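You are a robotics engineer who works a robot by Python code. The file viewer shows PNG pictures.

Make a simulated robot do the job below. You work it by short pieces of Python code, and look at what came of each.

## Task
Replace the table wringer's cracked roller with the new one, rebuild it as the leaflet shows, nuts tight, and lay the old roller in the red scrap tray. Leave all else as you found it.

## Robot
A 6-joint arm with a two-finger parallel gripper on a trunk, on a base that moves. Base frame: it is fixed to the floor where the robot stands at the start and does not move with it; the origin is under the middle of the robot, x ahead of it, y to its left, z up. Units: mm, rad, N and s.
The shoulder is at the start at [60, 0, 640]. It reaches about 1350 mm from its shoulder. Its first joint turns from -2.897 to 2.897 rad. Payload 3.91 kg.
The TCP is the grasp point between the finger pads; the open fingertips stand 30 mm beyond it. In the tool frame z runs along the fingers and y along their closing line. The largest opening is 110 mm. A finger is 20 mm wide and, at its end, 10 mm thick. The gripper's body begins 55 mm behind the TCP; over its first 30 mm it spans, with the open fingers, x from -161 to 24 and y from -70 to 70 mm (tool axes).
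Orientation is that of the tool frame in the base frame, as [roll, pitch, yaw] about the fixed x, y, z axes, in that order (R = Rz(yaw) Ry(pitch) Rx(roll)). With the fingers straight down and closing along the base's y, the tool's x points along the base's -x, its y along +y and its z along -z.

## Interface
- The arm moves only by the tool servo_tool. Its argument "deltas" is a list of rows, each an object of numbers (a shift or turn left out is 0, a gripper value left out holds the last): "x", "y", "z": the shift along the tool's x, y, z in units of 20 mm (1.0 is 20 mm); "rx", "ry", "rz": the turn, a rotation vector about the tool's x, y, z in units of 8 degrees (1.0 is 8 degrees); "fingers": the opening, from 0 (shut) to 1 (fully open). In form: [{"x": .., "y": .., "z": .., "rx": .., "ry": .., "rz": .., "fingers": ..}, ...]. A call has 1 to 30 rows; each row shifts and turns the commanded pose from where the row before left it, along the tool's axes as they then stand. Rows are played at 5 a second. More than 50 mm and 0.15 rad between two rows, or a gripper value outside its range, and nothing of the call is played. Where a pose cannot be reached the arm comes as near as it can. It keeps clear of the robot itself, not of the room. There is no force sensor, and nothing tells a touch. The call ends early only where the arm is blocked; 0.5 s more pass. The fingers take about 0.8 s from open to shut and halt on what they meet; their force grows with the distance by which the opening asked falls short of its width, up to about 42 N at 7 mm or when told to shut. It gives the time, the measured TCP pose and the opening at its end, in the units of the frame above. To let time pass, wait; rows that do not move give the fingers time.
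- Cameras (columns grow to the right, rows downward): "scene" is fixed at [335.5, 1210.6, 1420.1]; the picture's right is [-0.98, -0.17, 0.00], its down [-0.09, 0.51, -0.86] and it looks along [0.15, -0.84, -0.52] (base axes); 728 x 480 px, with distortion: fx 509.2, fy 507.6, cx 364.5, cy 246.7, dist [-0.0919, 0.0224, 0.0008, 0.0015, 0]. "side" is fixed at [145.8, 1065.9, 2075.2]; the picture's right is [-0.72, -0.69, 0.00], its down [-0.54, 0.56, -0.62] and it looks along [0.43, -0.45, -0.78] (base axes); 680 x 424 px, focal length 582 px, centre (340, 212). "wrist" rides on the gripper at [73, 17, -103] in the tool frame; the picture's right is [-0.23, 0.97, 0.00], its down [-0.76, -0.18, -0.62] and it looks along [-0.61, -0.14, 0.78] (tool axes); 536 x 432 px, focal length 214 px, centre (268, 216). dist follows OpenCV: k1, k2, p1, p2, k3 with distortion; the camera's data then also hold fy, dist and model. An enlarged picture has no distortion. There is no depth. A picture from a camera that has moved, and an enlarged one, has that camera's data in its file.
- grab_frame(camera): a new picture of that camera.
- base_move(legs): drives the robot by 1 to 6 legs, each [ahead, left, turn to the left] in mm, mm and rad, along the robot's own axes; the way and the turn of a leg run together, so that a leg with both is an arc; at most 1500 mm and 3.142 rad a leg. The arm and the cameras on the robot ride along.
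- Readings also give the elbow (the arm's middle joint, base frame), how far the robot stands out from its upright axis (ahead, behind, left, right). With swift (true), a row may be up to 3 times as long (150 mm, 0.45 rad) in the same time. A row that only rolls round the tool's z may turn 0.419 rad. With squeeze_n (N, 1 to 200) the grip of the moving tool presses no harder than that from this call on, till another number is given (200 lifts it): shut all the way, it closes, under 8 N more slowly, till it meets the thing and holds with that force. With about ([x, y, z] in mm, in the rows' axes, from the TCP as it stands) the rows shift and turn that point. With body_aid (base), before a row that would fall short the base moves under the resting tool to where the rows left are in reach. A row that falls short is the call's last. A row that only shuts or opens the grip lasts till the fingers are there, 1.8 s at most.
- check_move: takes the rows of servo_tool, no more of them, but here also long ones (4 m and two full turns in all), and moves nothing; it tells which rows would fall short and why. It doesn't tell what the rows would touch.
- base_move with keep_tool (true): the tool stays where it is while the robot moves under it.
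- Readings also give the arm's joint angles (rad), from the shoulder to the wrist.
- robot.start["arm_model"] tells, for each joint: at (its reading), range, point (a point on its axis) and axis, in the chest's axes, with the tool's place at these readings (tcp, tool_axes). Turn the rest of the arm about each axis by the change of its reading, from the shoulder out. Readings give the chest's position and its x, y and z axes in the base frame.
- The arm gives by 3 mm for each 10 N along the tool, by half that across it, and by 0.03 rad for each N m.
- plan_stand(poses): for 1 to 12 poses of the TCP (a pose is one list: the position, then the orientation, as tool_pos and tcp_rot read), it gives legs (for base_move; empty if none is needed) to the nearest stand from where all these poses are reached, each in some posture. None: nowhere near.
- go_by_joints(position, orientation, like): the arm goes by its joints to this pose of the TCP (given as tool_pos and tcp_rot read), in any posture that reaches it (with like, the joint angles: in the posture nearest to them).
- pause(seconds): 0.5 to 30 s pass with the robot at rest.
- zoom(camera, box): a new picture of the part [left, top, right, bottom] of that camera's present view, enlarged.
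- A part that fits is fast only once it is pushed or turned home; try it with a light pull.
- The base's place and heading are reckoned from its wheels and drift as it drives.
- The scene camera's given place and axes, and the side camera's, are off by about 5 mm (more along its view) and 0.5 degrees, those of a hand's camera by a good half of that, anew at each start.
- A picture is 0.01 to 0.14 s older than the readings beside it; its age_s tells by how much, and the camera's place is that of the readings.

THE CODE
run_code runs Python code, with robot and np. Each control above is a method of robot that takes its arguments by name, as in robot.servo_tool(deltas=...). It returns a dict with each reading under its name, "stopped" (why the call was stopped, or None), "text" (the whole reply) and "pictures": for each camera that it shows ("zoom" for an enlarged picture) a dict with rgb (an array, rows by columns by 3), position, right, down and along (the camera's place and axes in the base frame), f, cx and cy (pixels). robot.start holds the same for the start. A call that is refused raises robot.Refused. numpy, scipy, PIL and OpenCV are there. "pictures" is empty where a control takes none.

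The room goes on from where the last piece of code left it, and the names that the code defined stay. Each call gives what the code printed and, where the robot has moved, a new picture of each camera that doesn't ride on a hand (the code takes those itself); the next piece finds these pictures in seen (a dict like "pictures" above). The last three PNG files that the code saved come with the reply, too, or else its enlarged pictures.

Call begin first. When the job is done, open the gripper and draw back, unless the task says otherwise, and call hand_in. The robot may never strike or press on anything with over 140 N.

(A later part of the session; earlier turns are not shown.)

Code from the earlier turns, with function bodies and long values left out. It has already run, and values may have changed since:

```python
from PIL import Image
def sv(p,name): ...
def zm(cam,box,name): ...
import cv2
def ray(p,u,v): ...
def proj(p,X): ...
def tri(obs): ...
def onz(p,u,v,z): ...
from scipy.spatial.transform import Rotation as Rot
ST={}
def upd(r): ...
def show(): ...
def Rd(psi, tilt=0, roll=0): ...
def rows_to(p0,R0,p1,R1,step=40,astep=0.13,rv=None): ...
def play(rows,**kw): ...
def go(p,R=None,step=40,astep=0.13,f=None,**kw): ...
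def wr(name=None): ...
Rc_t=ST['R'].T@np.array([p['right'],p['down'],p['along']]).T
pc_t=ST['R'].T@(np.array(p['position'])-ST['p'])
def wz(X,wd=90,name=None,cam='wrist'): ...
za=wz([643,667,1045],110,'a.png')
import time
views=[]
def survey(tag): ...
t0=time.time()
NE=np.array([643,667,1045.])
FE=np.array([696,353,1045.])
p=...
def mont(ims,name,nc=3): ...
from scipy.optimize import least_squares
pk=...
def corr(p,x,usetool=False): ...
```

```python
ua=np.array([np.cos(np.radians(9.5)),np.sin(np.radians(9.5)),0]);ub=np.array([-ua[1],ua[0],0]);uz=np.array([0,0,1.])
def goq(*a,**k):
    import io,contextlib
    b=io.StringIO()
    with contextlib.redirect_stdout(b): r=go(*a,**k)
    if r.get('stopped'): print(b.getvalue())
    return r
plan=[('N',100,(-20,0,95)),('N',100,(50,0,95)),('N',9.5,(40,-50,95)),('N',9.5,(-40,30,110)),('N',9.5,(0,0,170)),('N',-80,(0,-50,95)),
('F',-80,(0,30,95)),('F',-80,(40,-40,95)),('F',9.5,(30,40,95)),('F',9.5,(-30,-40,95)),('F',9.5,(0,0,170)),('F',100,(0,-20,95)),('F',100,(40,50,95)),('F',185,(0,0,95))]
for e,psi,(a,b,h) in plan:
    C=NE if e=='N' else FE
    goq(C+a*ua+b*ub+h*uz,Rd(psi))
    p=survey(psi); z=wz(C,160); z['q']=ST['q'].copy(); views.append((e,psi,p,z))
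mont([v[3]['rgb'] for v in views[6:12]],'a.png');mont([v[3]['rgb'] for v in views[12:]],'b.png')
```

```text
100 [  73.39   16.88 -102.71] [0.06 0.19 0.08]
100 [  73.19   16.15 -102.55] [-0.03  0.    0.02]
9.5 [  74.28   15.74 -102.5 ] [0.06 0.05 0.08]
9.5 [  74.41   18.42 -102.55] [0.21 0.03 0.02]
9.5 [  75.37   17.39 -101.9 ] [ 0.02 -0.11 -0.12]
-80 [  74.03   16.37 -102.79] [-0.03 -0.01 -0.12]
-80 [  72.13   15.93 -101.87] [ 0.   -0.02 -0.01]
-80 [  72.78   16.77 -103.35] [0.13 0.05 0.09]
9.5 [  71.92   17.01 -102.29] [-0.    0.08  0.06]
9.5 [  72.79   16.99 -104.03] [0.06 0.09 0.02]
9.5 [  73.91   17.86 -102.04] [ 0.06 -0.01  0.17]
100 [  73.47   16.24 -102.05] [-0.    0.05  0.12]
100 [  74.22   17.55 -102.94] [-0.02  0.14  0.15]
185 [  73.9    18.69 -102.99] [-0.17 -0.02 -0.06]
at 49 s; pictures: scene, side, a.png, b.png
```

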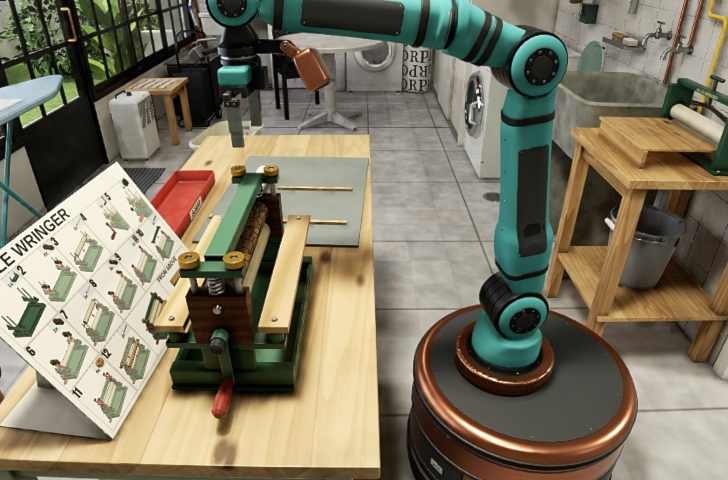

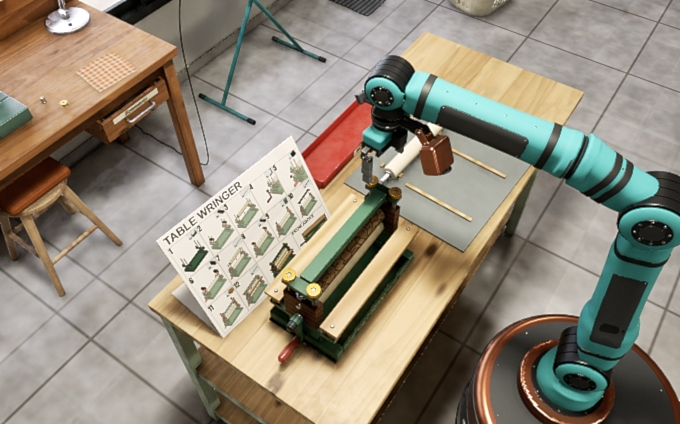

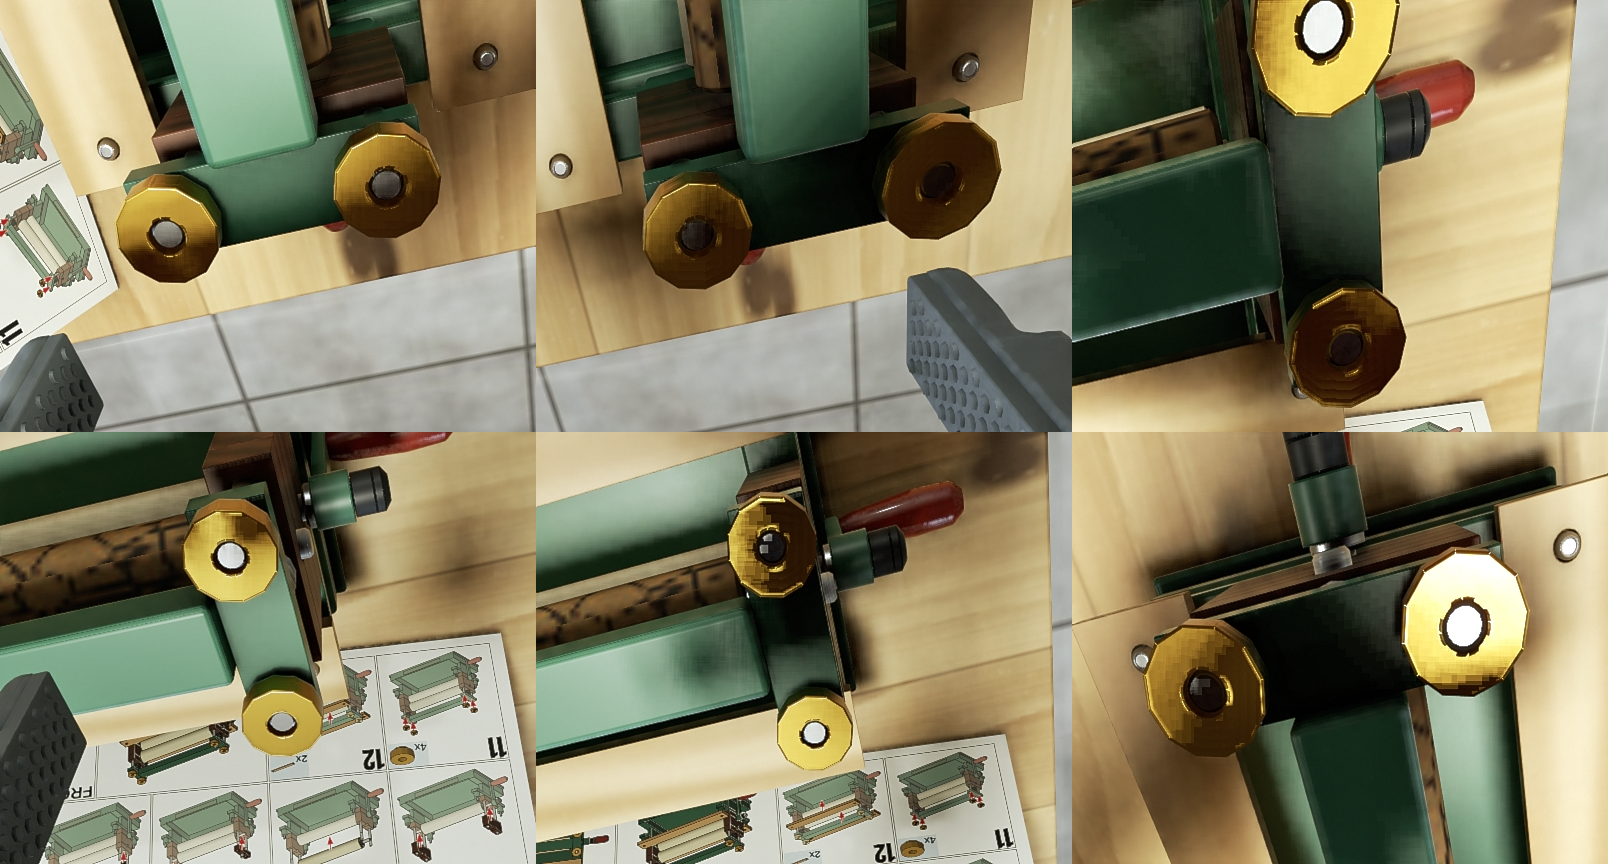

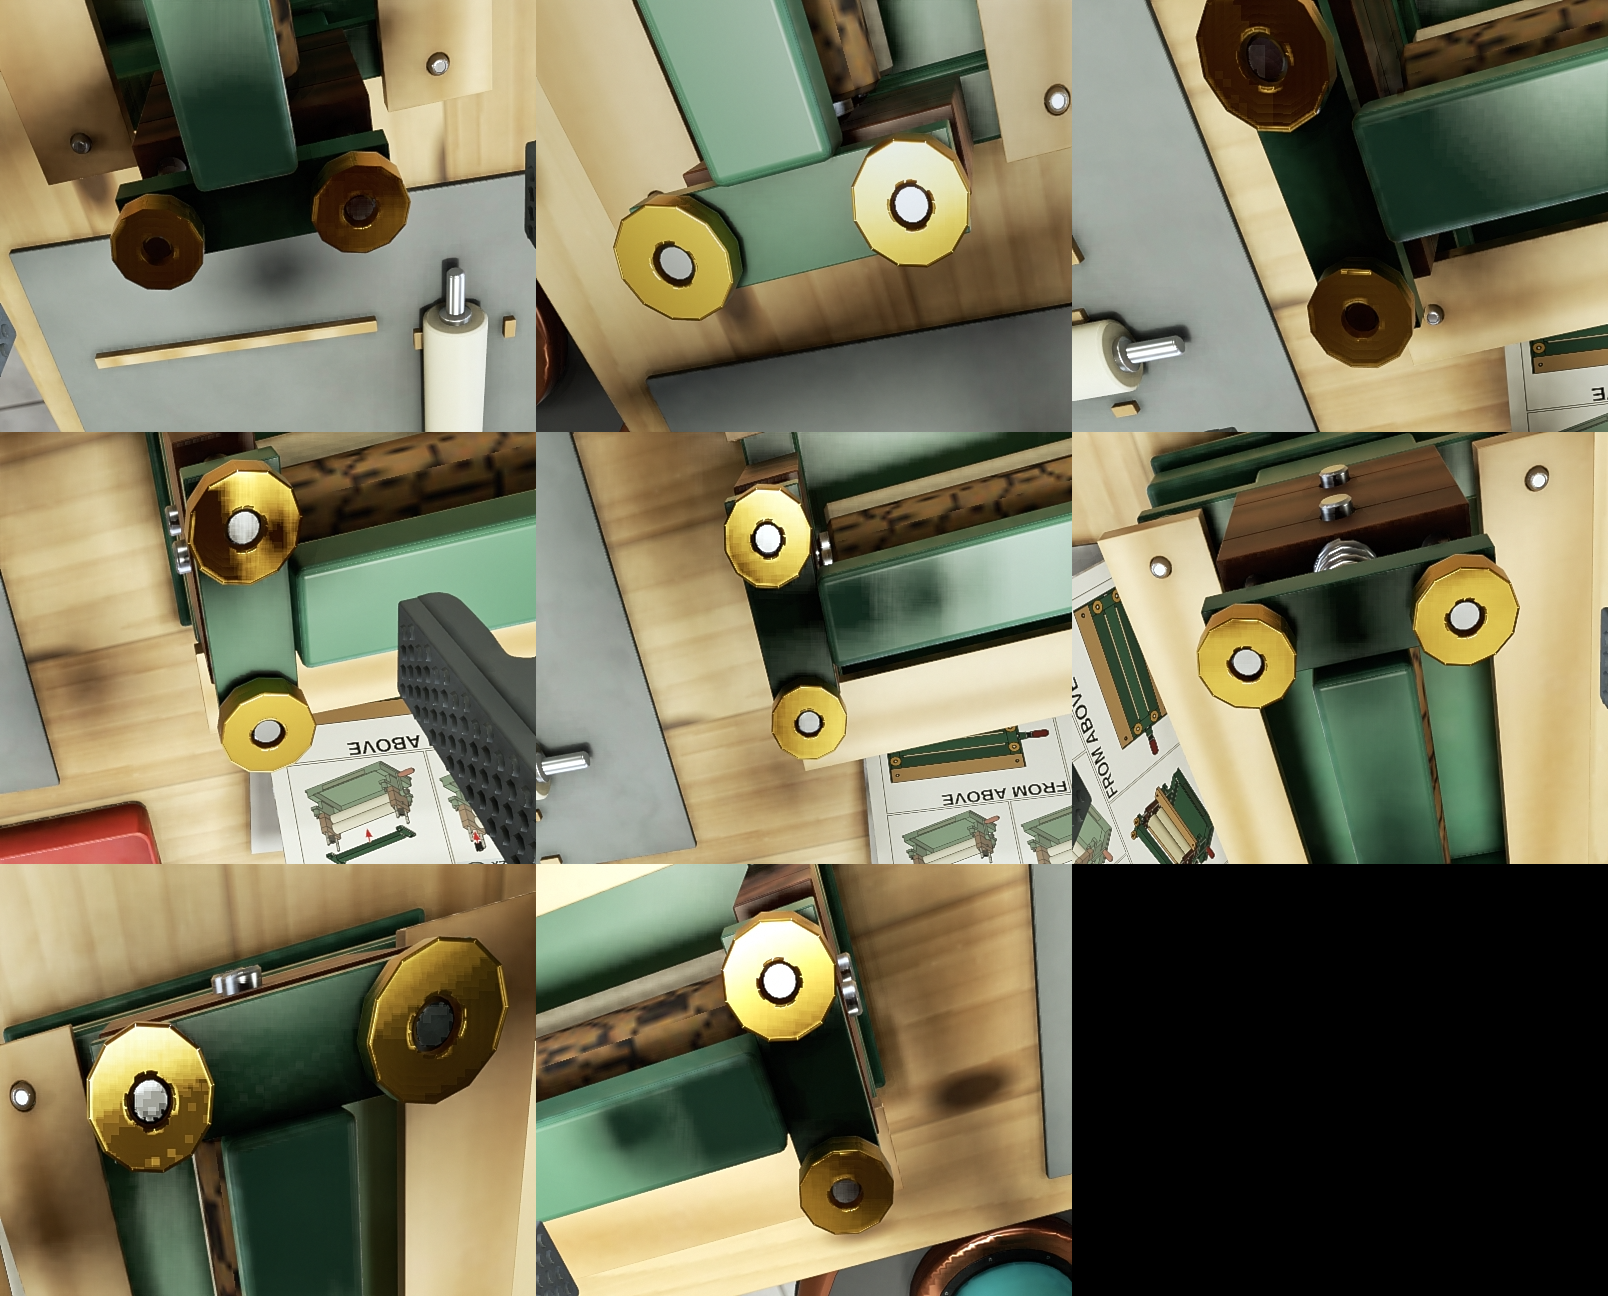

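```python
pk2=[((386,185),(167,234)),((938,179),(696,235)),((1324,26),(1346,349)),((231,556),(282,723)),((771,548),(814,733)),((1203,691),(1464,625)),
((156,249),(361,210)),((676,264),(911,204)),((1266,59),(1360,319)),((244,528),(267,733)),((767,538),(809,722)),((1466,617),(1246,663)),((434,1023),(151,1100)),((846,1192),(780,981))]
md=lambda k:np.array([k[0]%536,k[1]%432],float)
obs=[]
for i,k in enumerate(pk+pk2):
    e=0 if views[i][0]=='N' else 2
    obs+=[(i,e,md(k[0])),(i,e+1,md(k[1]))]
for i,j,k in [(1,4,(594,58)),(1,5,(985,189)),(4,5,(611,488)),(4,4,(999,621)),(6,4,(486,56)),(6,5,(107,149)),(7,4,(966,67)),(7,5,(560,167)),(11,5,(1569,546)),(11,4,(1141,659)),(12,6,(81,144)),(12,7,(438,64)),(13,7,(1057,100)),(14,7,(1434,315)),(17,6,(1537,479)),(17,7,(1161,568)),(18,7,(22,1097))]:
    obs.append((i,j,md(k)))
X0=np.array([[612,662,1042],[675,672,1042],[664,348,1042],[727,359,1042],[566,656,940],[719,682,940],[618,342,940],[775,370,940.]])
for ut in (False,True):
    def res(x):
        o=[];X=x[6:30].reshape(8,3);D=x[30:].reshape(-1,3)
        for i,j,k in obs:
            q=corr(views[i][3],x,ut)
            o+=list((proj(q,X[j]-D[i])-k)/1.0)
        return np.r_[o,x[:3]/3,x[3:6]/0.3,D.ravel()/0.7]
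    s=least_squares(res,np.r_[np.zeros(6),X0.ravel(),np.zeros(60)]);X=s.x[6:30].reshape(8,3);D=s.x[30:].reshape(-1,3)
    print(s.x[:6]);print(X);print('cost',s.cost,'pix',s.fun[:2*len(obs)].std(),'D',D.std(0), np.linalg.norm(X[0]-X[1]),np.linalg.norm(X[2]-X[3]),np.linalg.norm(X[0]-X[2]),np.linalg.norm(X[1]-X[3]))
    print(np.sqrt(np.diag(np.linalg.inv(s.jac.T@s.jac)))[:12])
    print(D.T)
    if ut: sT=s
    else: sC=s
```

```text
[-0.59 -1.47 -0.08 -0.09  0.09  0.17]
[[ 608.93  659.48 1047.38]
 [ 672.1   669.79 1047.61]
 [ 660.71  343.58 1049.25]
 [ 723.29  353.94 1049.53]
 [ 563.77  651.9   939.13]
 [ 717.76  677.47  939.33]
 [ 616.3   336.14  941.81]
 [ 768.25  361.66  941.55]]
cost 32.41258527221764 pix 0.5282130780366726 D [0.52 0.64 0.34] 64.01330055578575 63.439692028096495 320.1207826180424 319.97939864312616
[0.52 0.36 2.99 0.11 0.13 0.16 0.3  0.26 3.2  0.28 0.25 3.21]
[[-0.06  0.3  -0.95  0.26  0.6   0.52 -0.19 -0.63  0.14 -0.06 -0.28  0.34  0.09 -0.06 -0.96 -0.45  1.28 -0.11  0.41 -0.21]
 [ 0.77  1.38 -0.72  0.8  -0.39 -0.43  0.25 -0.62  0.51 -0.36 -0.21 -0.99  0.26 -0.12 -0.65 -0.03 -0.58 -0.13  0.05  1.2 ]
 [ 0.27 -0.72  0.08  0.17  0.52  0.1   0.1   0.42 -0.06 -0.03  0.03 -0.88 -0.25 -0.09 -0.04 -0.3   0.26 -0.01  0.43 -0.01]]
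[-0.39 -1.64  0.    0.05  0.1   0.08]
[[ 609.12  660.05 1048.13]
 [ 672.15  670.41 1048.39]
 [ 660.42  343.99 1048.21]
 [ 723.3   354.6  1048.58]
 [ 563.55  652.44  938.67]
 [ 717.89  678.28  939.01]
 [ 615.3   336.42  938.94]
 [ 768.68  362.56  939.39]]
cost 30.104916265307004 pix 0.5463585088558089 D [0.52 0.49 0.35] 63.87490990118219 63.769215228210236 320.19279303860844 319.9266349988526
[0.52 0.36 2.99 0.1  0.13 0.16 0.3  0.26 3.21 0.28 0.25 3.22]
[[ 0.39 -0.09 -0.37 -0.61  1.23  0.57  0.28 -0.07 -0.09 -0.36 -1.02  0.12 -0.68 -0.44 -0.14 -0.13  0.68  0.56 -0.11  0.26]
 [-0.82 -0.17 -1.01 -0.1   0.45 -0.3   0.47  0.74 -0.17  0.55  0.66 -0.29 -0.08 -0.05  0.55  0.36  0.39 -0.09 -0.5  -0.58]
 [ 0.35 -0.57  0.03 -0.14  0.43  0.14  0.39  0.6  -0.13 -0.18 -0.16 -0.77 -0.37  0.19 -0.24  0.15  0.11 -0.22  0.48 -0.1 ]]
at 49 s; pictures: none, as the robot has not moved
```

```python
PSI=9.23
ua=np.array([np.cos(np.radians(PSI)),np.sin(np.radians(PSI)),0]);ub=np.array([-ua[1],ua[0],0])
O=np.array([666.25,507.05,0]);ML=np.array([ua,ub,uz]).T
def Wp(a,b,z): return O+ML@np.array([a,b,z],float)
def Lp(X): return (np.asarray(X)-O)@ML
tv=[]
goq(Wp(0,-200,1150),Rd(PSI+90))
for tag,pos,R,C in [('F',Wp(0,-260,1075),Rd(PSI+90,-35),Wp(0,-160,1020)),('F',Wp(-20,-250,1040),Rd(PSI+90,-55),Wp(0,-160,1020))]:
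    goq(pos,R);p=survey(tag);z=wz(C,150);tv.append((tag,0,p,z));show()
goq(Wp(-60,-230,1130),Rd(PSI+45,-30))
for tag,pos,R,C in [('F',Wp(-125,-160,1060),Rd(PSI,-45),Wp(0,-160,1020)),('N',Wp(-125,160,1060),Rd(PSI,-45),Wp(0,160,1020))]:
    goq(pos,R);p=survey(tag);z=wz(C,150);tv.append((tag,0,p,z));show()
mont([v[3]['rgb'] for v in tv],'a.png',2)
```

```text
F [  74.22   16.67 -102.79] [ 0.19 -0.01  0.05]
t 53.9 p [ 704.4  251.  1074. ] rot [-3.136, 0.613, -1.408] open 110.0 q [ 0.02 -0.01  0.    1.65  0.61  1.62 -1.76]
F [  73.5    17.63 -103.09] [-0.02  0.09 -0.01]
t 55.0 p [ 688.   256.  1040.4] rot [-3.14, 0.96, -1.41] open 110.0 q [ 0.1  -0.01  0.    1.8   0.92  1.65 -1.9 ]
F [  74.33   15.92 -103.21] [-0.09  0.05 -0.09]
t 59.0 p [ 568.1  328.4 1060.4] rot [3.139, 0.789, -2.975] open 110.0 q [-0.49 -0.46  0.    2.09 -0.31  0.77  0.45]
N [  74.39   15.9  -101.92] [-0.   -0.02  0.01]
t 61.5 p [ 517.6  645.4 1060.6] rot [-3.14, 0.785, -2.98] open 110.0 q [-1.1  -0.11  0.    1.82 -0.73  1.03  1.19]
at 62 s; pictures: scene, side, a.png
```

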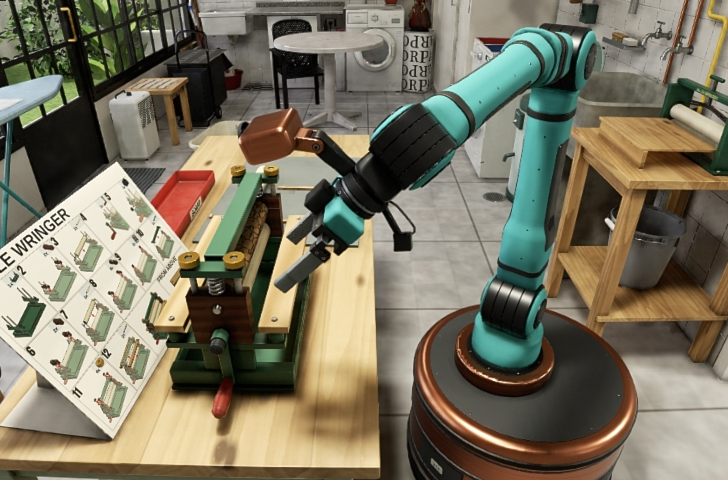

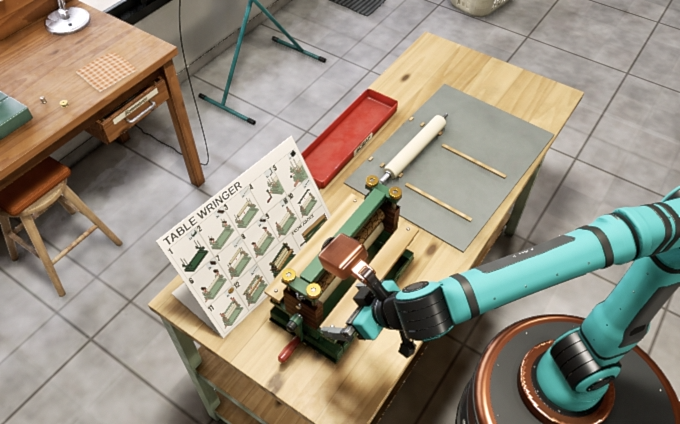

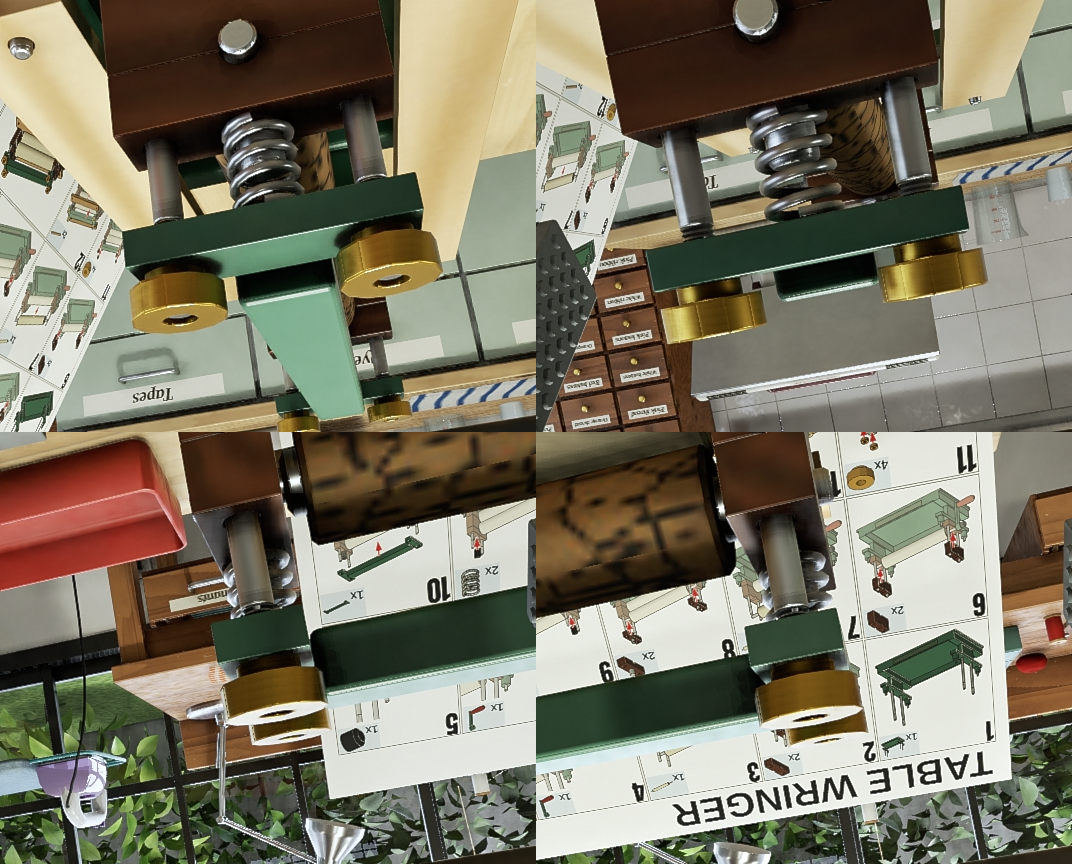

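```python
CX=np.array([-0.5,-1.55,0,-0.02,0.1,0.12])
def cam(z):
    if 'tp' not in z: return z
    a=corr(z,CX,False);b=corr(z,CX,True)
    q=dict(z);q['position']=(a['position']+b['position'])/2
    Ra=np.array([a['right'],a['down'],a['along']]).T;Rb=np.array([b['right'],b['down'],b['along']]).T
    U,_,Vt=np.linalg.svd(Ra+Rb);q['right'],q['down'],q['along']=(U@Vt).T
    return q
def rect(z,plane,val,r1,r2,sc=6,grid=10,lines=True):
    # plane 'z': horizontal=b, vertical(up)=a ; 'b': horiz=a, up=z ; 'a': horiz=b, up=z
    q=cam(z)
    h=np.arange(r1[0],r1[1],1/sc);v=np.arange(r2[1],r2[0],-1/sc)
    H,V=np.meshgrid(h,v);C=np.full_like(H,val)
    L={'z':(H,V,C),'b':(H,C,V),'a':(C,H,V)}[plane]
    G=O+np.stack(L,-1)@ML.T
    uv=proj(q,G).astype(np.float32)
    im=cv2.remap(z['rgb'],uv[...,0],uv[...,1],cv2.INTER_CUBIC)
    ov=im.copy()
    for g in range(int(np.ceil(r1[0]/grid))*grid,int(r1[1])+1,grid):
        x=int(round((g-r1[0])*sc))
        cv2.line(ov,(x,0),(x,im.shape[0] if lines else 8),(0,255,255),1)
    for g in range(int(np.ceil(r2[0]/grid))*grid,int(r2[1])+1,grid):
        y=int(round((r2[1]-g)*sc))
        cv2.line(ov,(0,y),(im.shape[1] if lines else 8,y),(0,255,255),1)
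    im=cv2.addWeighted(im,0.65,ov,0.35,0)
    for g in range(int(np.ceil(r1[0]/grid))*grid,int(r1[1])+1,grid):
        cv2.putText(im,str(g),(int((g-r1[0])*sc)+2,12),0,0.38,(255,0,255),1)
    for g in range(int(np.ceil(r2[0]/grid))*grid,int(r2[1])+1,grid):
        cv2.putText(im,str(g),(2,int((r2[1]-g)*sc)-2),0,0.38,(255,0,255),1)
    return im
def gam(z,g=0.6):
    q=dict(z);q['rgb']=(255*(z['rgb']/255.)**g).astype(np.uint8);return q
mont([rect(gam(tv[1][3]),'b',-172,(-60,60),(960,1060)),rect(gam(tv[1][3]),'b',-160,(-60,60),(960,1060)),rect(gam(tv[0][3]),'b',-172,(-60,60),(960,1060)),rect(gam(tv[2][3]),'a',-42,(-200,-80),(960,1060))],'a.png',2)
mont([rect(views[i][3],'z',1049,(-60,60),(110,210) if views[i][0]=='N' else (-210,-110)) for i in (4,10,16,17)],'b.png',2)
```

```text
at 62 s; pictures: a.png, b.png
```

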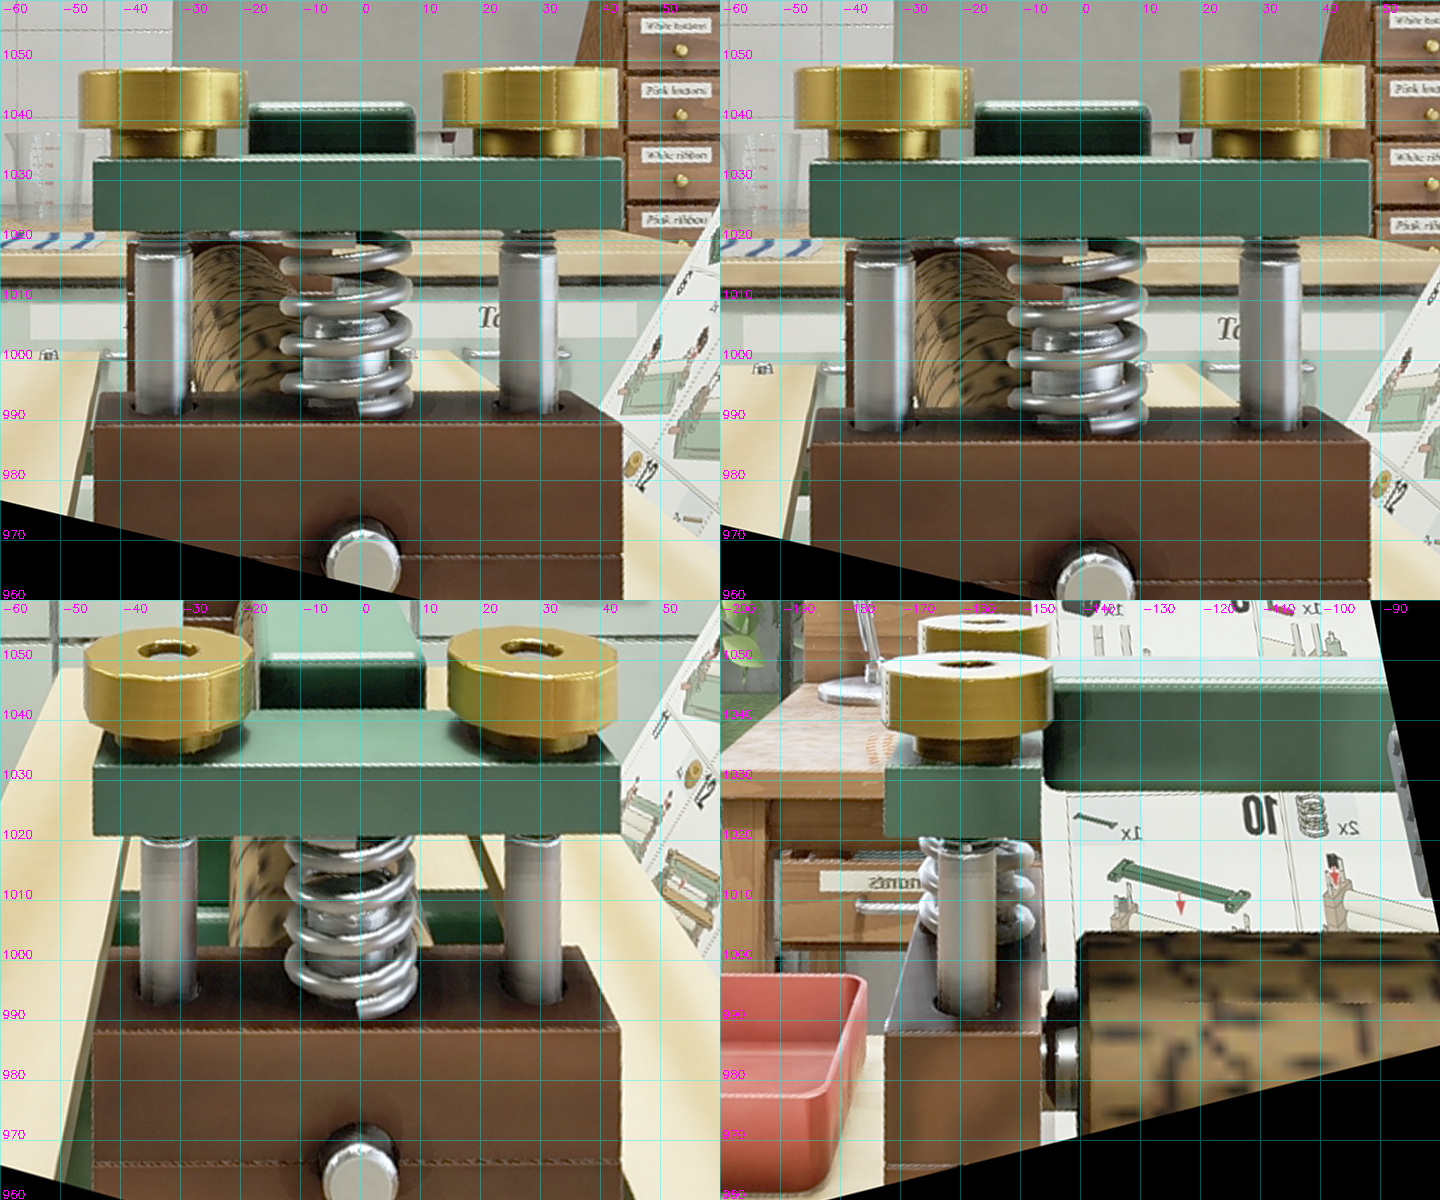

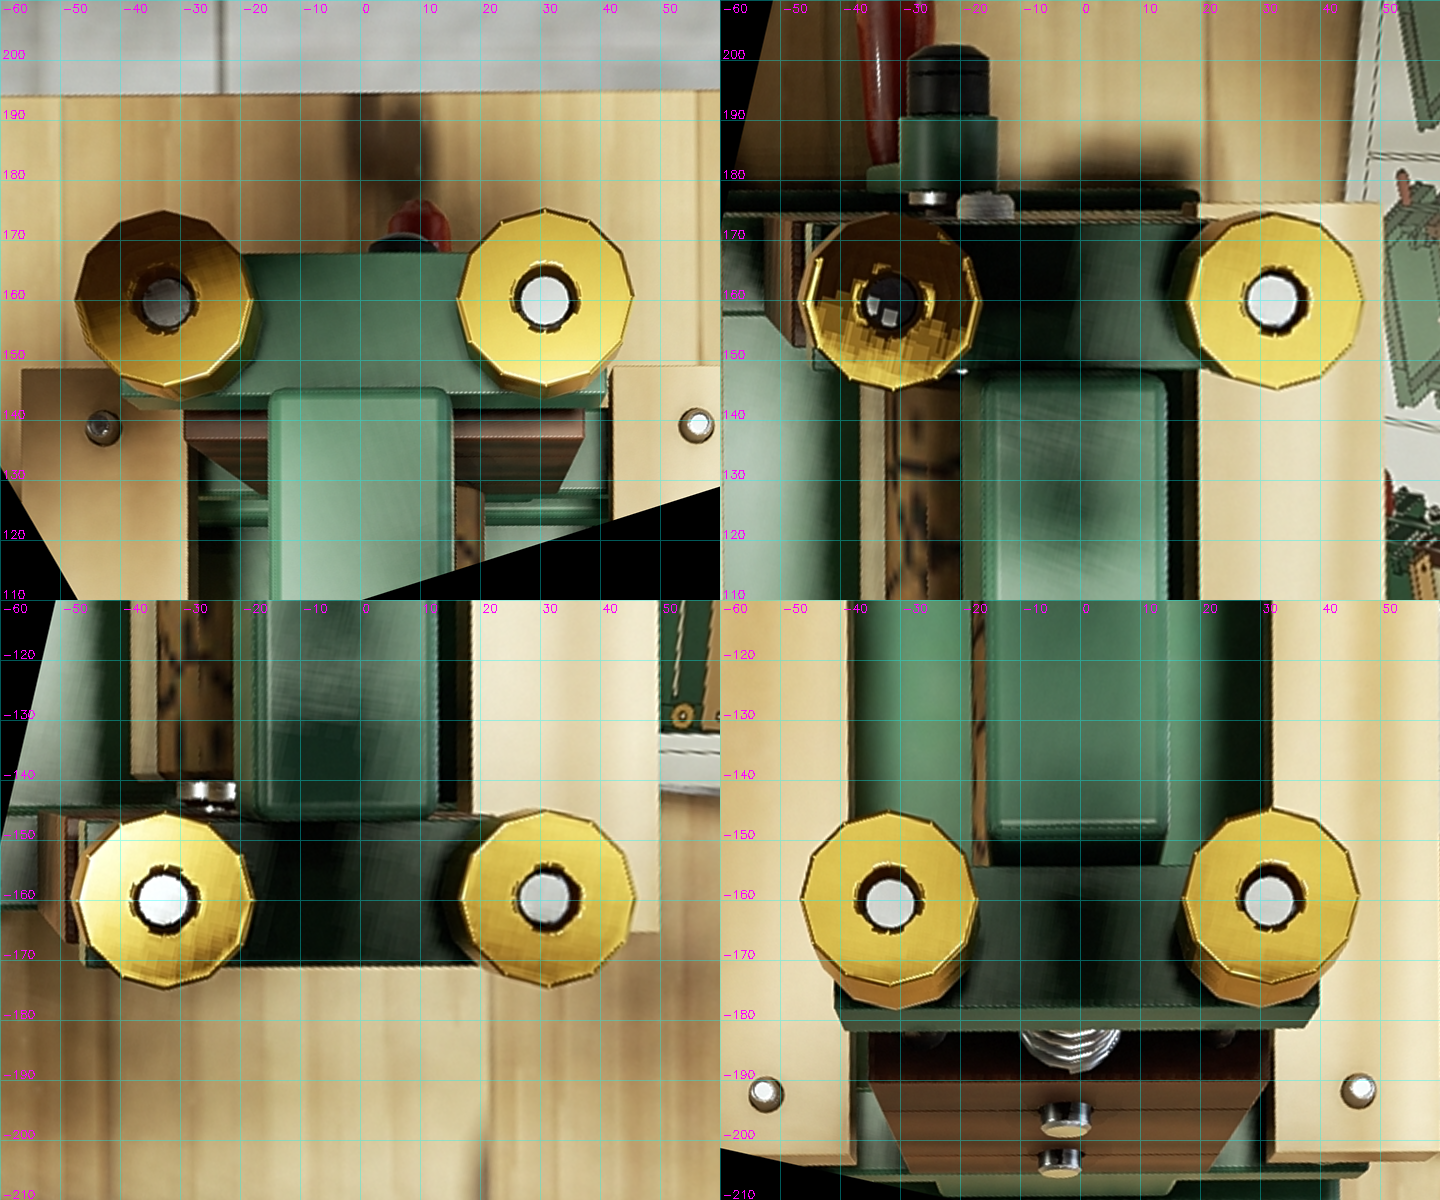

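```python
goq(Wp(-125,160,1130),Rd(PSI,-20))
goq(Wp(-32,160,1110),Rd(PSI),f=50)
def tk(): 
    z=wz(Wp(-32,160,1049),90); return z
def shift(a,b):
    A=cv2.cvtColor(a['rgb'],cv2.COLOR_RGB2GRAY).astype(np.float32);B=cv2.cvtColor(b['rgb'],cv2.COLOR_RGB2GRAY).astype(np.float32)
    (dx,dy),c=cv2.phaseCorrelate(A,B);return np.array([dx-(b['cx']-a['cx']),dy-(b['cy']-a['cy'])])/a['f']*175
z0=tk();show()
for k in range(3):
    play([{}]);z=tk();print('zero',ST['p'],z['position'],shift(z0,z))
for k in range(4):
    play([{'x':1.0*(-1)**k,'y':1.0*(-1)**(k//2)}]);play([{'x':-1.0*(-1)**k,'y':-1.0*(-1)**(k//2)}]);z=tk();print('back',ST['p'],z['position'],shift(z0,z))
for k in range(4):
    play([{'x':0.025}]);z=tk();print('0.5mm',ST['p'],z['position'],shift(z0,z))
sv(z,'a.png');wr('b.png')
```

```text
t 65.0 p [ 608.1  657.7 1110.8] rot [-3.137, -0.001, -2.977] open 50.5 q [-0.82  0.18  0.    1.28 -0.    1.68  0.65]
zero [ 608.5  658.  1110.6] [ 534.   663.  1212.4] [-0.08 -0.21]
zero [ 609.5  657.8 1110.6] [ 533.3  662.4 1213. ] [-0.08 -0.47]
zero [ 609.5  657.8 1110.6] [ 533.3  662.4 1213. ] [-0.11 -0.48]
back [ 608.1  661.2 1110.8] [ 533.6  665.7 1214. ] [-2.55 -0.41]
back [ 608.6  660.2 1109.2] [ 533.9  663.9 1212.6] [-0.71  0.01]
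back [ 608.   656.4 1111.7] [ 531.4  663.4 1213.5] [0.06 0.1 ]
back [ 607.4  658.5 1111.8] [ 530.6  663.7 1214.2] [-0.1   0.05]
0.5mm [ 607.7  658.2 1111.5] [ 530.9  663.3 1214. ] [0.01 0.06]
0.5mm [ 607.7  658.2 1111.4] [ 530.9  663.3 1213.9] [0.02 0.07]
0.5mm [ 607.1  658.7 1110.2] [ 531.6  662.  1213. ] [0.2  1.27]
0.5mm [ 607.1  658.8 1110.1] [ 531.6  662.1 1212.9] [0.11 0.42]
at 74 s; pictures: scene, side, a.png, b.png
```

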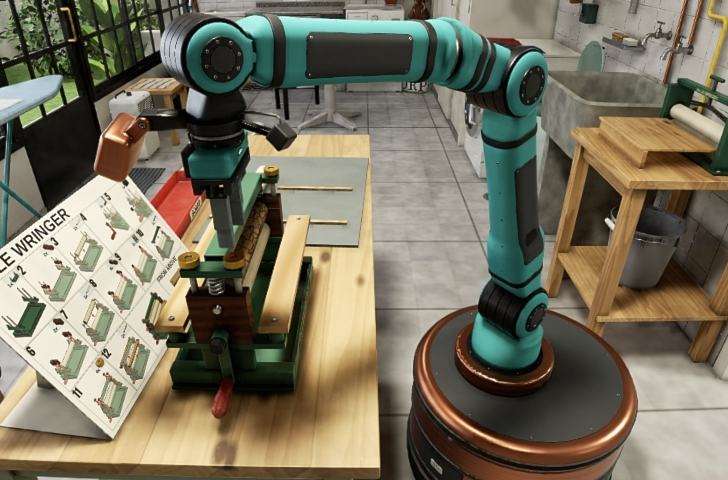

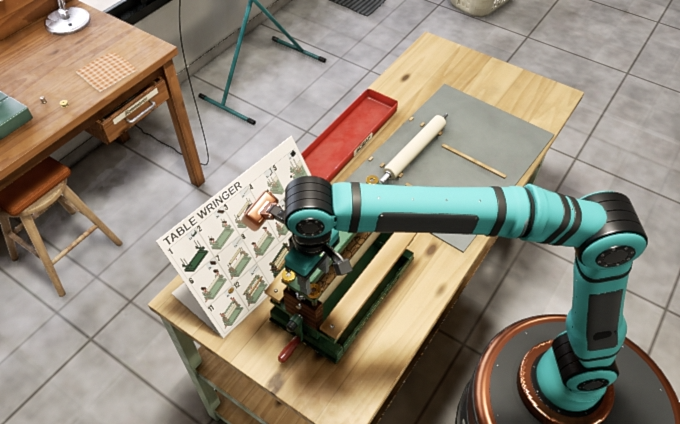

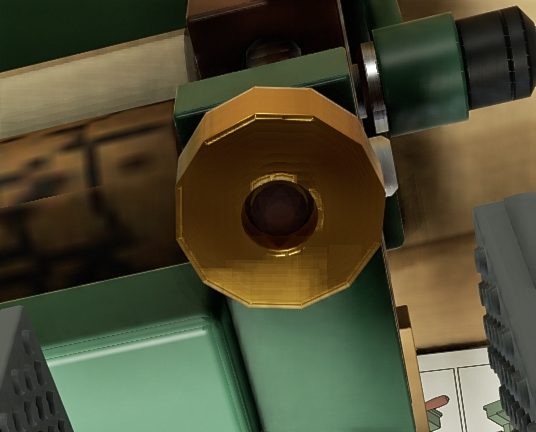

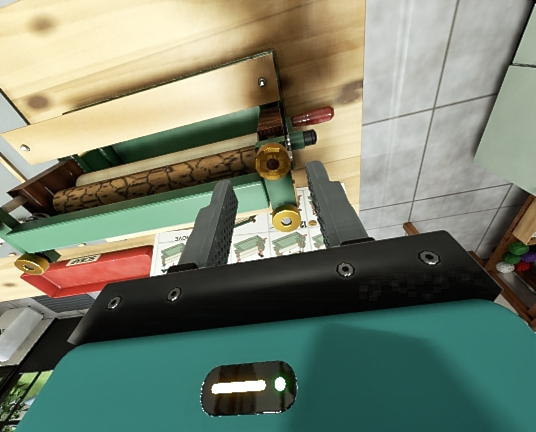

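```python
def topimg(z,c,half=18,sc=8,zz=1049):
    # nominal-pose rectification using a FIXED camera pose (reference) so that shifts show true motion
    h=np.arange(-half,half,1/sc);H,V=np.meshgrid(h,h)
    G=Wp(c[0],c[1],zz)+H[...,None]*ua+V[...,None]*ub
    uv=proj(z,G).astype(np.float32)
    return cv2.remap(cv2.cvtColor(z['rgb'],cv2.COLOR_RGB2GRAY),uv[...,0],uv[...,1],cv2.INTER_CUBIC)
def tk2():
    return robot.zoom(camera='wrist',box=[210,110,340,215])['pictures']['zoom']
ref=tk2();T=topimg(ref,(-32,160),16)
def mv():
    z=tk2();q=dict(ref);q['rgb']=z['rgb'];I=topimg(q,(-32,160),26)
    m=cv2.matchTemplate(I,T,cv2.TM_CCOEFF_NORMED);y,x=np.unravel_index(m.argmax(),m.shape)
    return -np.array([x-80,y-80])/8,round(float(m.max()),2),Lp(z['position'])-Lp(ref['position']),Lp(ST['p'])
for k in range(10):
    play([{'x':0.025}]);print('0.5',*mv())
for k in range(5):
    play([{'y':0.05}]);print('y1',*mv())
play([{'y':-0.25,'x':-0.25}]);print('ret',*mv())
for k in range(3):
    play([{}]);print('zero',*mv())
upd(robot.pause(seconds=2));print('pause',*mv())
```

```text
0.5 [0. 0.] 0.99 [0. 0. 0.] [ -34.04  159.27 1110.1 ]
0.5 [-1.25  0.62] 0.95 [-1.41  2.56 -0.3 ] [ -36.66  158.79 1110.8 ]
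0.5 [-1.38  0.75] 0.95 [-1.52  2.48 -0.3 ] [ -36.77  158.7  1110.8 ]
0.5 [-1.88  0.62] 0.94 [-2.85  1.17 -0.4 ] [ -37.63  159.04 1110.7 ]
0.5 [-2.75  0.5 ] 0.93 [-3.29  0.94  1.6 ] [ -36.89  158.62 1110.  ]
0.5 [-2.88  0.5 ] 0.92 [-3.28  1.04  1.5 ] [ -36.87  158.72 1109.9 ]
0.5 [-3.62  0.38] 0.9 [-4.87  1.2  -0.5 ] [ -38.45  158.37 1110.9 ]
0.5 [-3.88  0.38] 0.9 [-4.87  1.2  -0.5 ] [ -38.54  158.38 1110.9 ]
0.5 [-4.25  0.12] 0.88 [-5.41  0.98 -0.5 ] [ -38.76  157.71 1110.6 ]
0.5 [-4.38  0.12] 0.89 [-5.43  0.88 -0.4 ] [ -38.77  157.61 1110.6 ]
y1 [-4.62  1.  ] 0.87 [-5.86  2.57 -0.5 ] [ -38.43  159.68 1109.5 ]
y1 [-4.38  1.88] 0.86 [-4.58  2.37  0.4 ] [ -38.57  160.72 1109.2 ]
y1 [-4.88  3.5 ] 0.8 [-4.87  4.34 -0.1 ] [ -39.35  162.16 1111.  ]
y1 [-4.38  4.62] 0.79 [-4.76  5.64 -0.5 ] [ -38.    162.96 1110.3 ]
y1 [-4.75  5.12] 0.75 [-5.57  6.27  0.6 ] [ -39.55  164.02 1111.7 ]
ret [0.12 0.5 ] 0.96 [-0.93  1.16 -0.2 ] [ -33.5   158.88 1110.6 ]
zero [0.12 0.38] 0.97 [-1.02  1.18 -0.2 ] [ -33.61  158.8  1110.6 ]
zero [0.12 0.38] 0.97 [-1.02  1.18 -0.3 ] [ -33.61  158.8  1110.6 ]
zero [0.12 0.38] 0.97 [-1.02  1.18 -0.3 ] [ -33.61  158.8  1110.6 ]
pause [0.12 0.38] 0.97 [-1.02  1.18 -0.3 ] [ -33.61  158.8  1110.6 ]
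at 85 s; pictures: scene, side, 179_zoom.png, 181_zoom.png, 183_zoom.png
```

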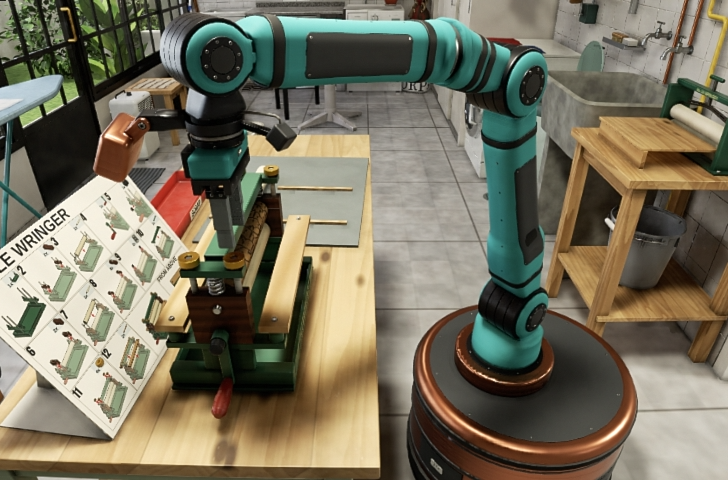

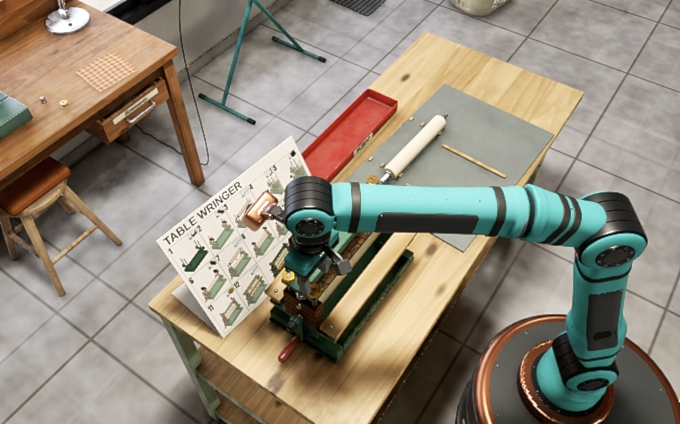

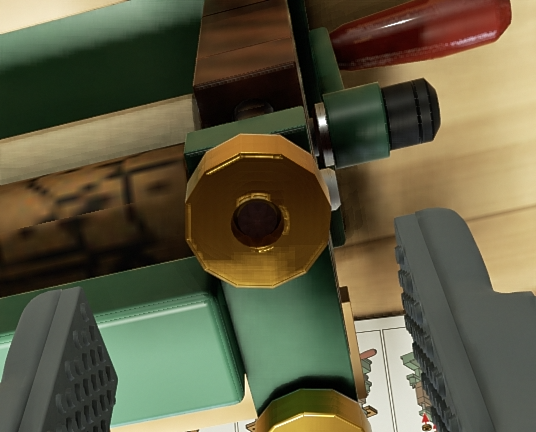

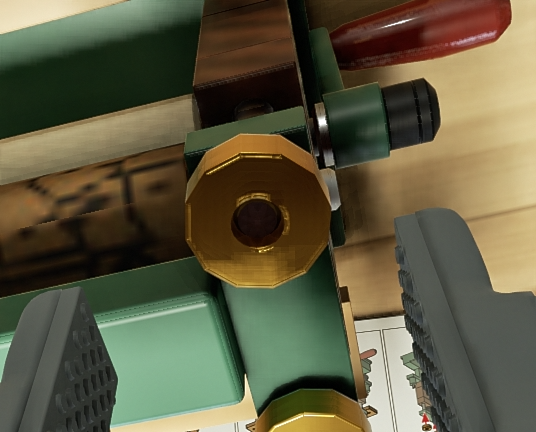

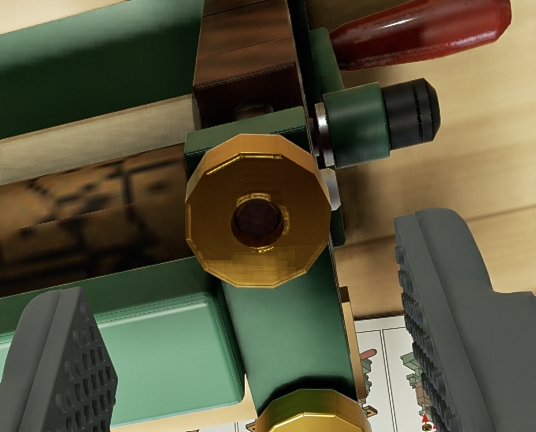

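```python
CMD={'p':ST['p'].copy(),'R':ST['R'].copy()}
def blend(g=0.3):
    CMD['p']+=g*(ST['p']-CMD['p'])
    CMD['R']=Rot.from_rotvec(g*Rot.from_matrix(ST['R']@CMD['R'].T).as_rotvec()).as_matrix()@CMD['R']
def dev():
    return (ST['p']-CMD['p'])@ML, np.degrees(Rot.from_matrix(ST['R']@CMD['R'].T).as_rotvec())@ML
def mvto(p=None,R=None,step=40,astep=0.13,f=None,free=True,v=False,hold=0,**kw):
    p=CMD['p'].copy() if p is None else np.array(p,float); R=CMD['R'] if R is None else R
    rows=rows_to(CMD['p'],CMD['R'],p,R,step,astep)
    if f is not None: rows[0]['fingers']=f/110
    rows+=[{}]*hold
    r=play(rows,**kw)
    if r.get('stopped'):
        CMD['p']=ST['p'].copy();CMD['R']=ST['R'].copy();raise RuntimeError('stopped '+str(r['stopped']))
    CMD['p']=p.copy();CMD['R']=R.copy()
    d=dev()
    if v: print('L',Lp(ST['p']),'dev',d[0],d[1],'open',ST['o'])
    if free: blend()
    return d
def grip(f,n=None):
    kw={} if n is None else dict(squeeze_n=n)
    play([{'fingers':f/110}],**kw);return ST['o']
def camT(z):
    # camera in the tool frame (independent of reading noise)
    q=dict(z);q['position']=np.array([73,17,-103.])+CX[:3];Rc=Rc_t@Rot.from_rotvec(np.radians(CX[3:])).as_matrix()
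    q['right'],q['down'],q['along']=Rc.T;return q
def rectT(z,plane,val,r1,r2,sc=8,grid=10):
    q=camT(z);h=np.arange(r1[0],r1[1],1/sc);v=np.arange(r2[0],r2[1],1/sc);H,V=np.meshgrid(h,v);C=np.full_like(H,val)
    G=np.stack({'x':(C,H,V),'y':(H,C,V),'z':(V,H,C)}[plane],-1)
    uv=proj(q,G).astype(np.float32);im=cv2.remap(z['rgb'],uv[...,0],uv[...,1],cv2.INTER_CUBIC);ov=im.copy()
    for g in range(int(np.ceil(r1[0]/grid))*grid,int(r1[1])+1,grid):
        x=int(round((g-r1[0])*sc));cv2.line(ov,(x,0),(x,im.shape[0]),(0,255,255),1);cv2.putText(im,str(g),(x+2,12),0,0.38,(255,0,255),1);cv2.putText(ov,str(g),(x+2,12),0,0.38,(255,0,255),1)
    for g in range(int(np.ceil(r2[0]/grid))*grid,int(r2[1])+1,grid):
        y=int(round((g-r2[0])*sc));cv2.line(ov,(0,y),(im.shape[1],y),(0,255,255),1);cv2.putText(im,str(g),(2,y-2),0,0.38,(255,0,255),1);cv2.putText(ov,str(g),(2,y-2),0,0.38,(255,0,255),1)
    return cv2.addWeighted(im,0.65,ov,0.35,0)
def wzT(Xt,wd=90,name=None): return wz(ST['p']+ST['R']@np.array(Xt,float),wd,name)
mvto(Wp(-70,100,1110),Rd(PSI),v=True)
zf=wzT([0,0,10],150,'b.png')
mont([rectT(gam(zf),'x',10,(-45,45),(-25,40)),rectT(gam(zf),'y',-ST['o']/2,(-45,45),(-25,40))],'a.png',2);print(ST['o'])
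```

```text
L [ -69.73  101.14 1108.1 ] dev [ 0.27  1.14 -1.9 ] [ 0.21  0.11 -0.43] open 50.5
50.5
at 85 s; pictures: scene, side, b.png, a.png
```

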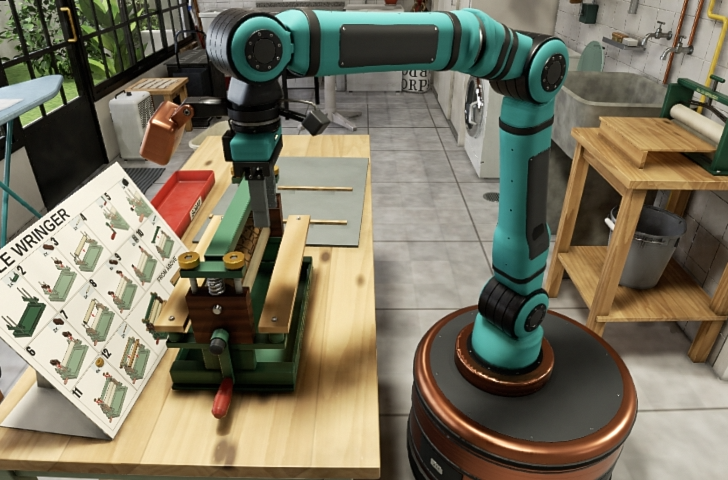

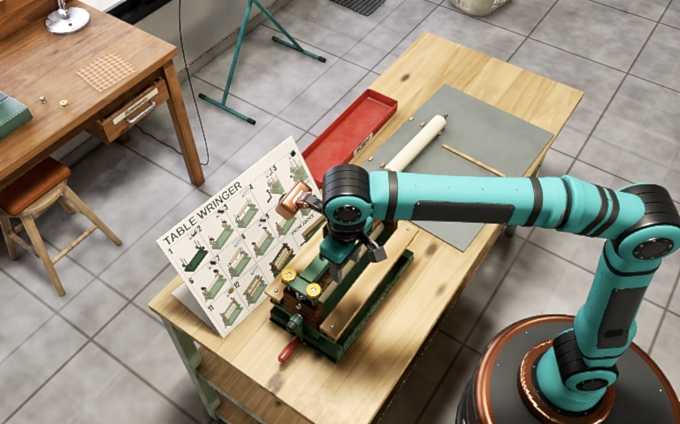

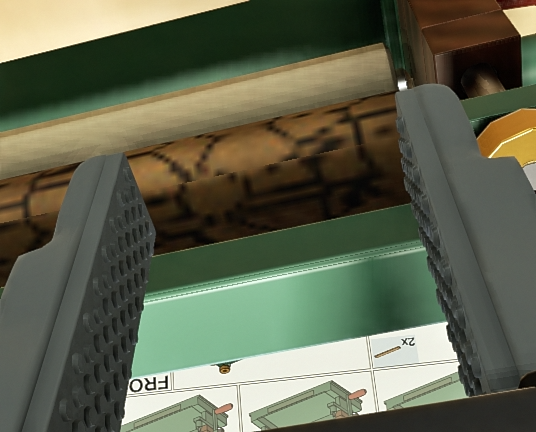

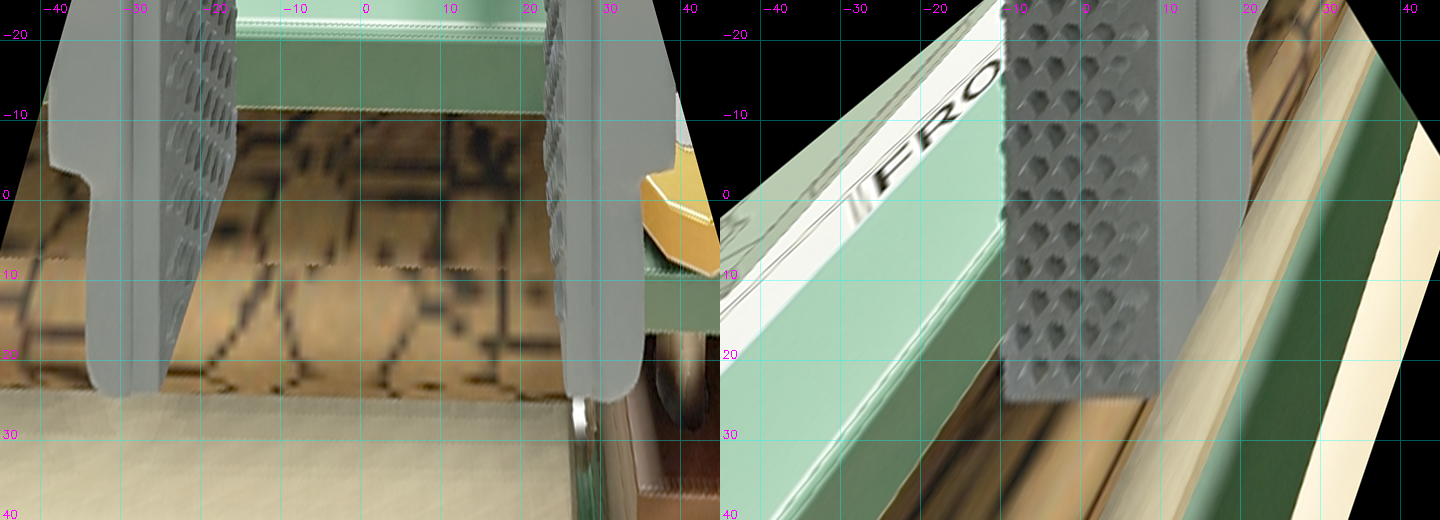

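```python
mvto(Wp(0,100,1095),Rd(PSI),f=5,v=True)
mvto(Wp(0,100,1080),v=True)
for z in range(1078,1065,-2):
    d=mvto(Wp(0,100,z),free=False,v=True)
    if d[0][2]>3.5: break
zt=wzT([0,0,25],90,'a.png')
mvto(Wp(0,100,1100),v=True)
```

```text
L [  -1.63   99.4  1095.2 ] dev [-1.63 -0.6   0.2 ] [ 0.21 -0.   -0.43] open 4.7
L [   0.13  100.23 1079.2 ] dev [ 0.13  0.23 -0.8 ] [ 0.14 -0.   -0.3 ] open 4.7
L [   1.2   100.56 1078.3 ] dev [1.2  0.56 0.3 ] [ 0.1  -0.   -0.21] open 4.7
L [  -0.4   100.72 1076.6 ] dev [-0.4   0.72  0.6 ] [ 0.1  -0.   -0.21] open 4.7
L [   0.24  100.31 1074.1 ] dev [0.24 0.31 0.1 ] [ 0.1  -0.   -0.21] open 4.7
L [  -0.45  101.03 1074.2 ] dev [-0.45  1.03  2.2 ] [ 0.1  -0.   -0.21] open 4.7
L [   0.74   99.01 1071.1 ] dev [ 0.74 -0.99  1.1 ] [ 0.1  -0.   -0.21] open 4.7
L [   0.73   98.91 1071.1 ] dev [ 0.73 -1.09  3.1 ] [ 0.1  -0.06 -0.1 ] open 4.6
L [   0.73   98.91 1071.1 ] dev [ 0.73 -1.09  5.1 ] [ 0.1  -0.06 -0.1 ] open 4.4
L [   0.84   98.39 1100.3 ] dev [ 0.84 -1.61  0.3 ] [ 0.1   0.06 -0.1 ] open 4.7
at 91 s; pictures: scene, side, a.png
```

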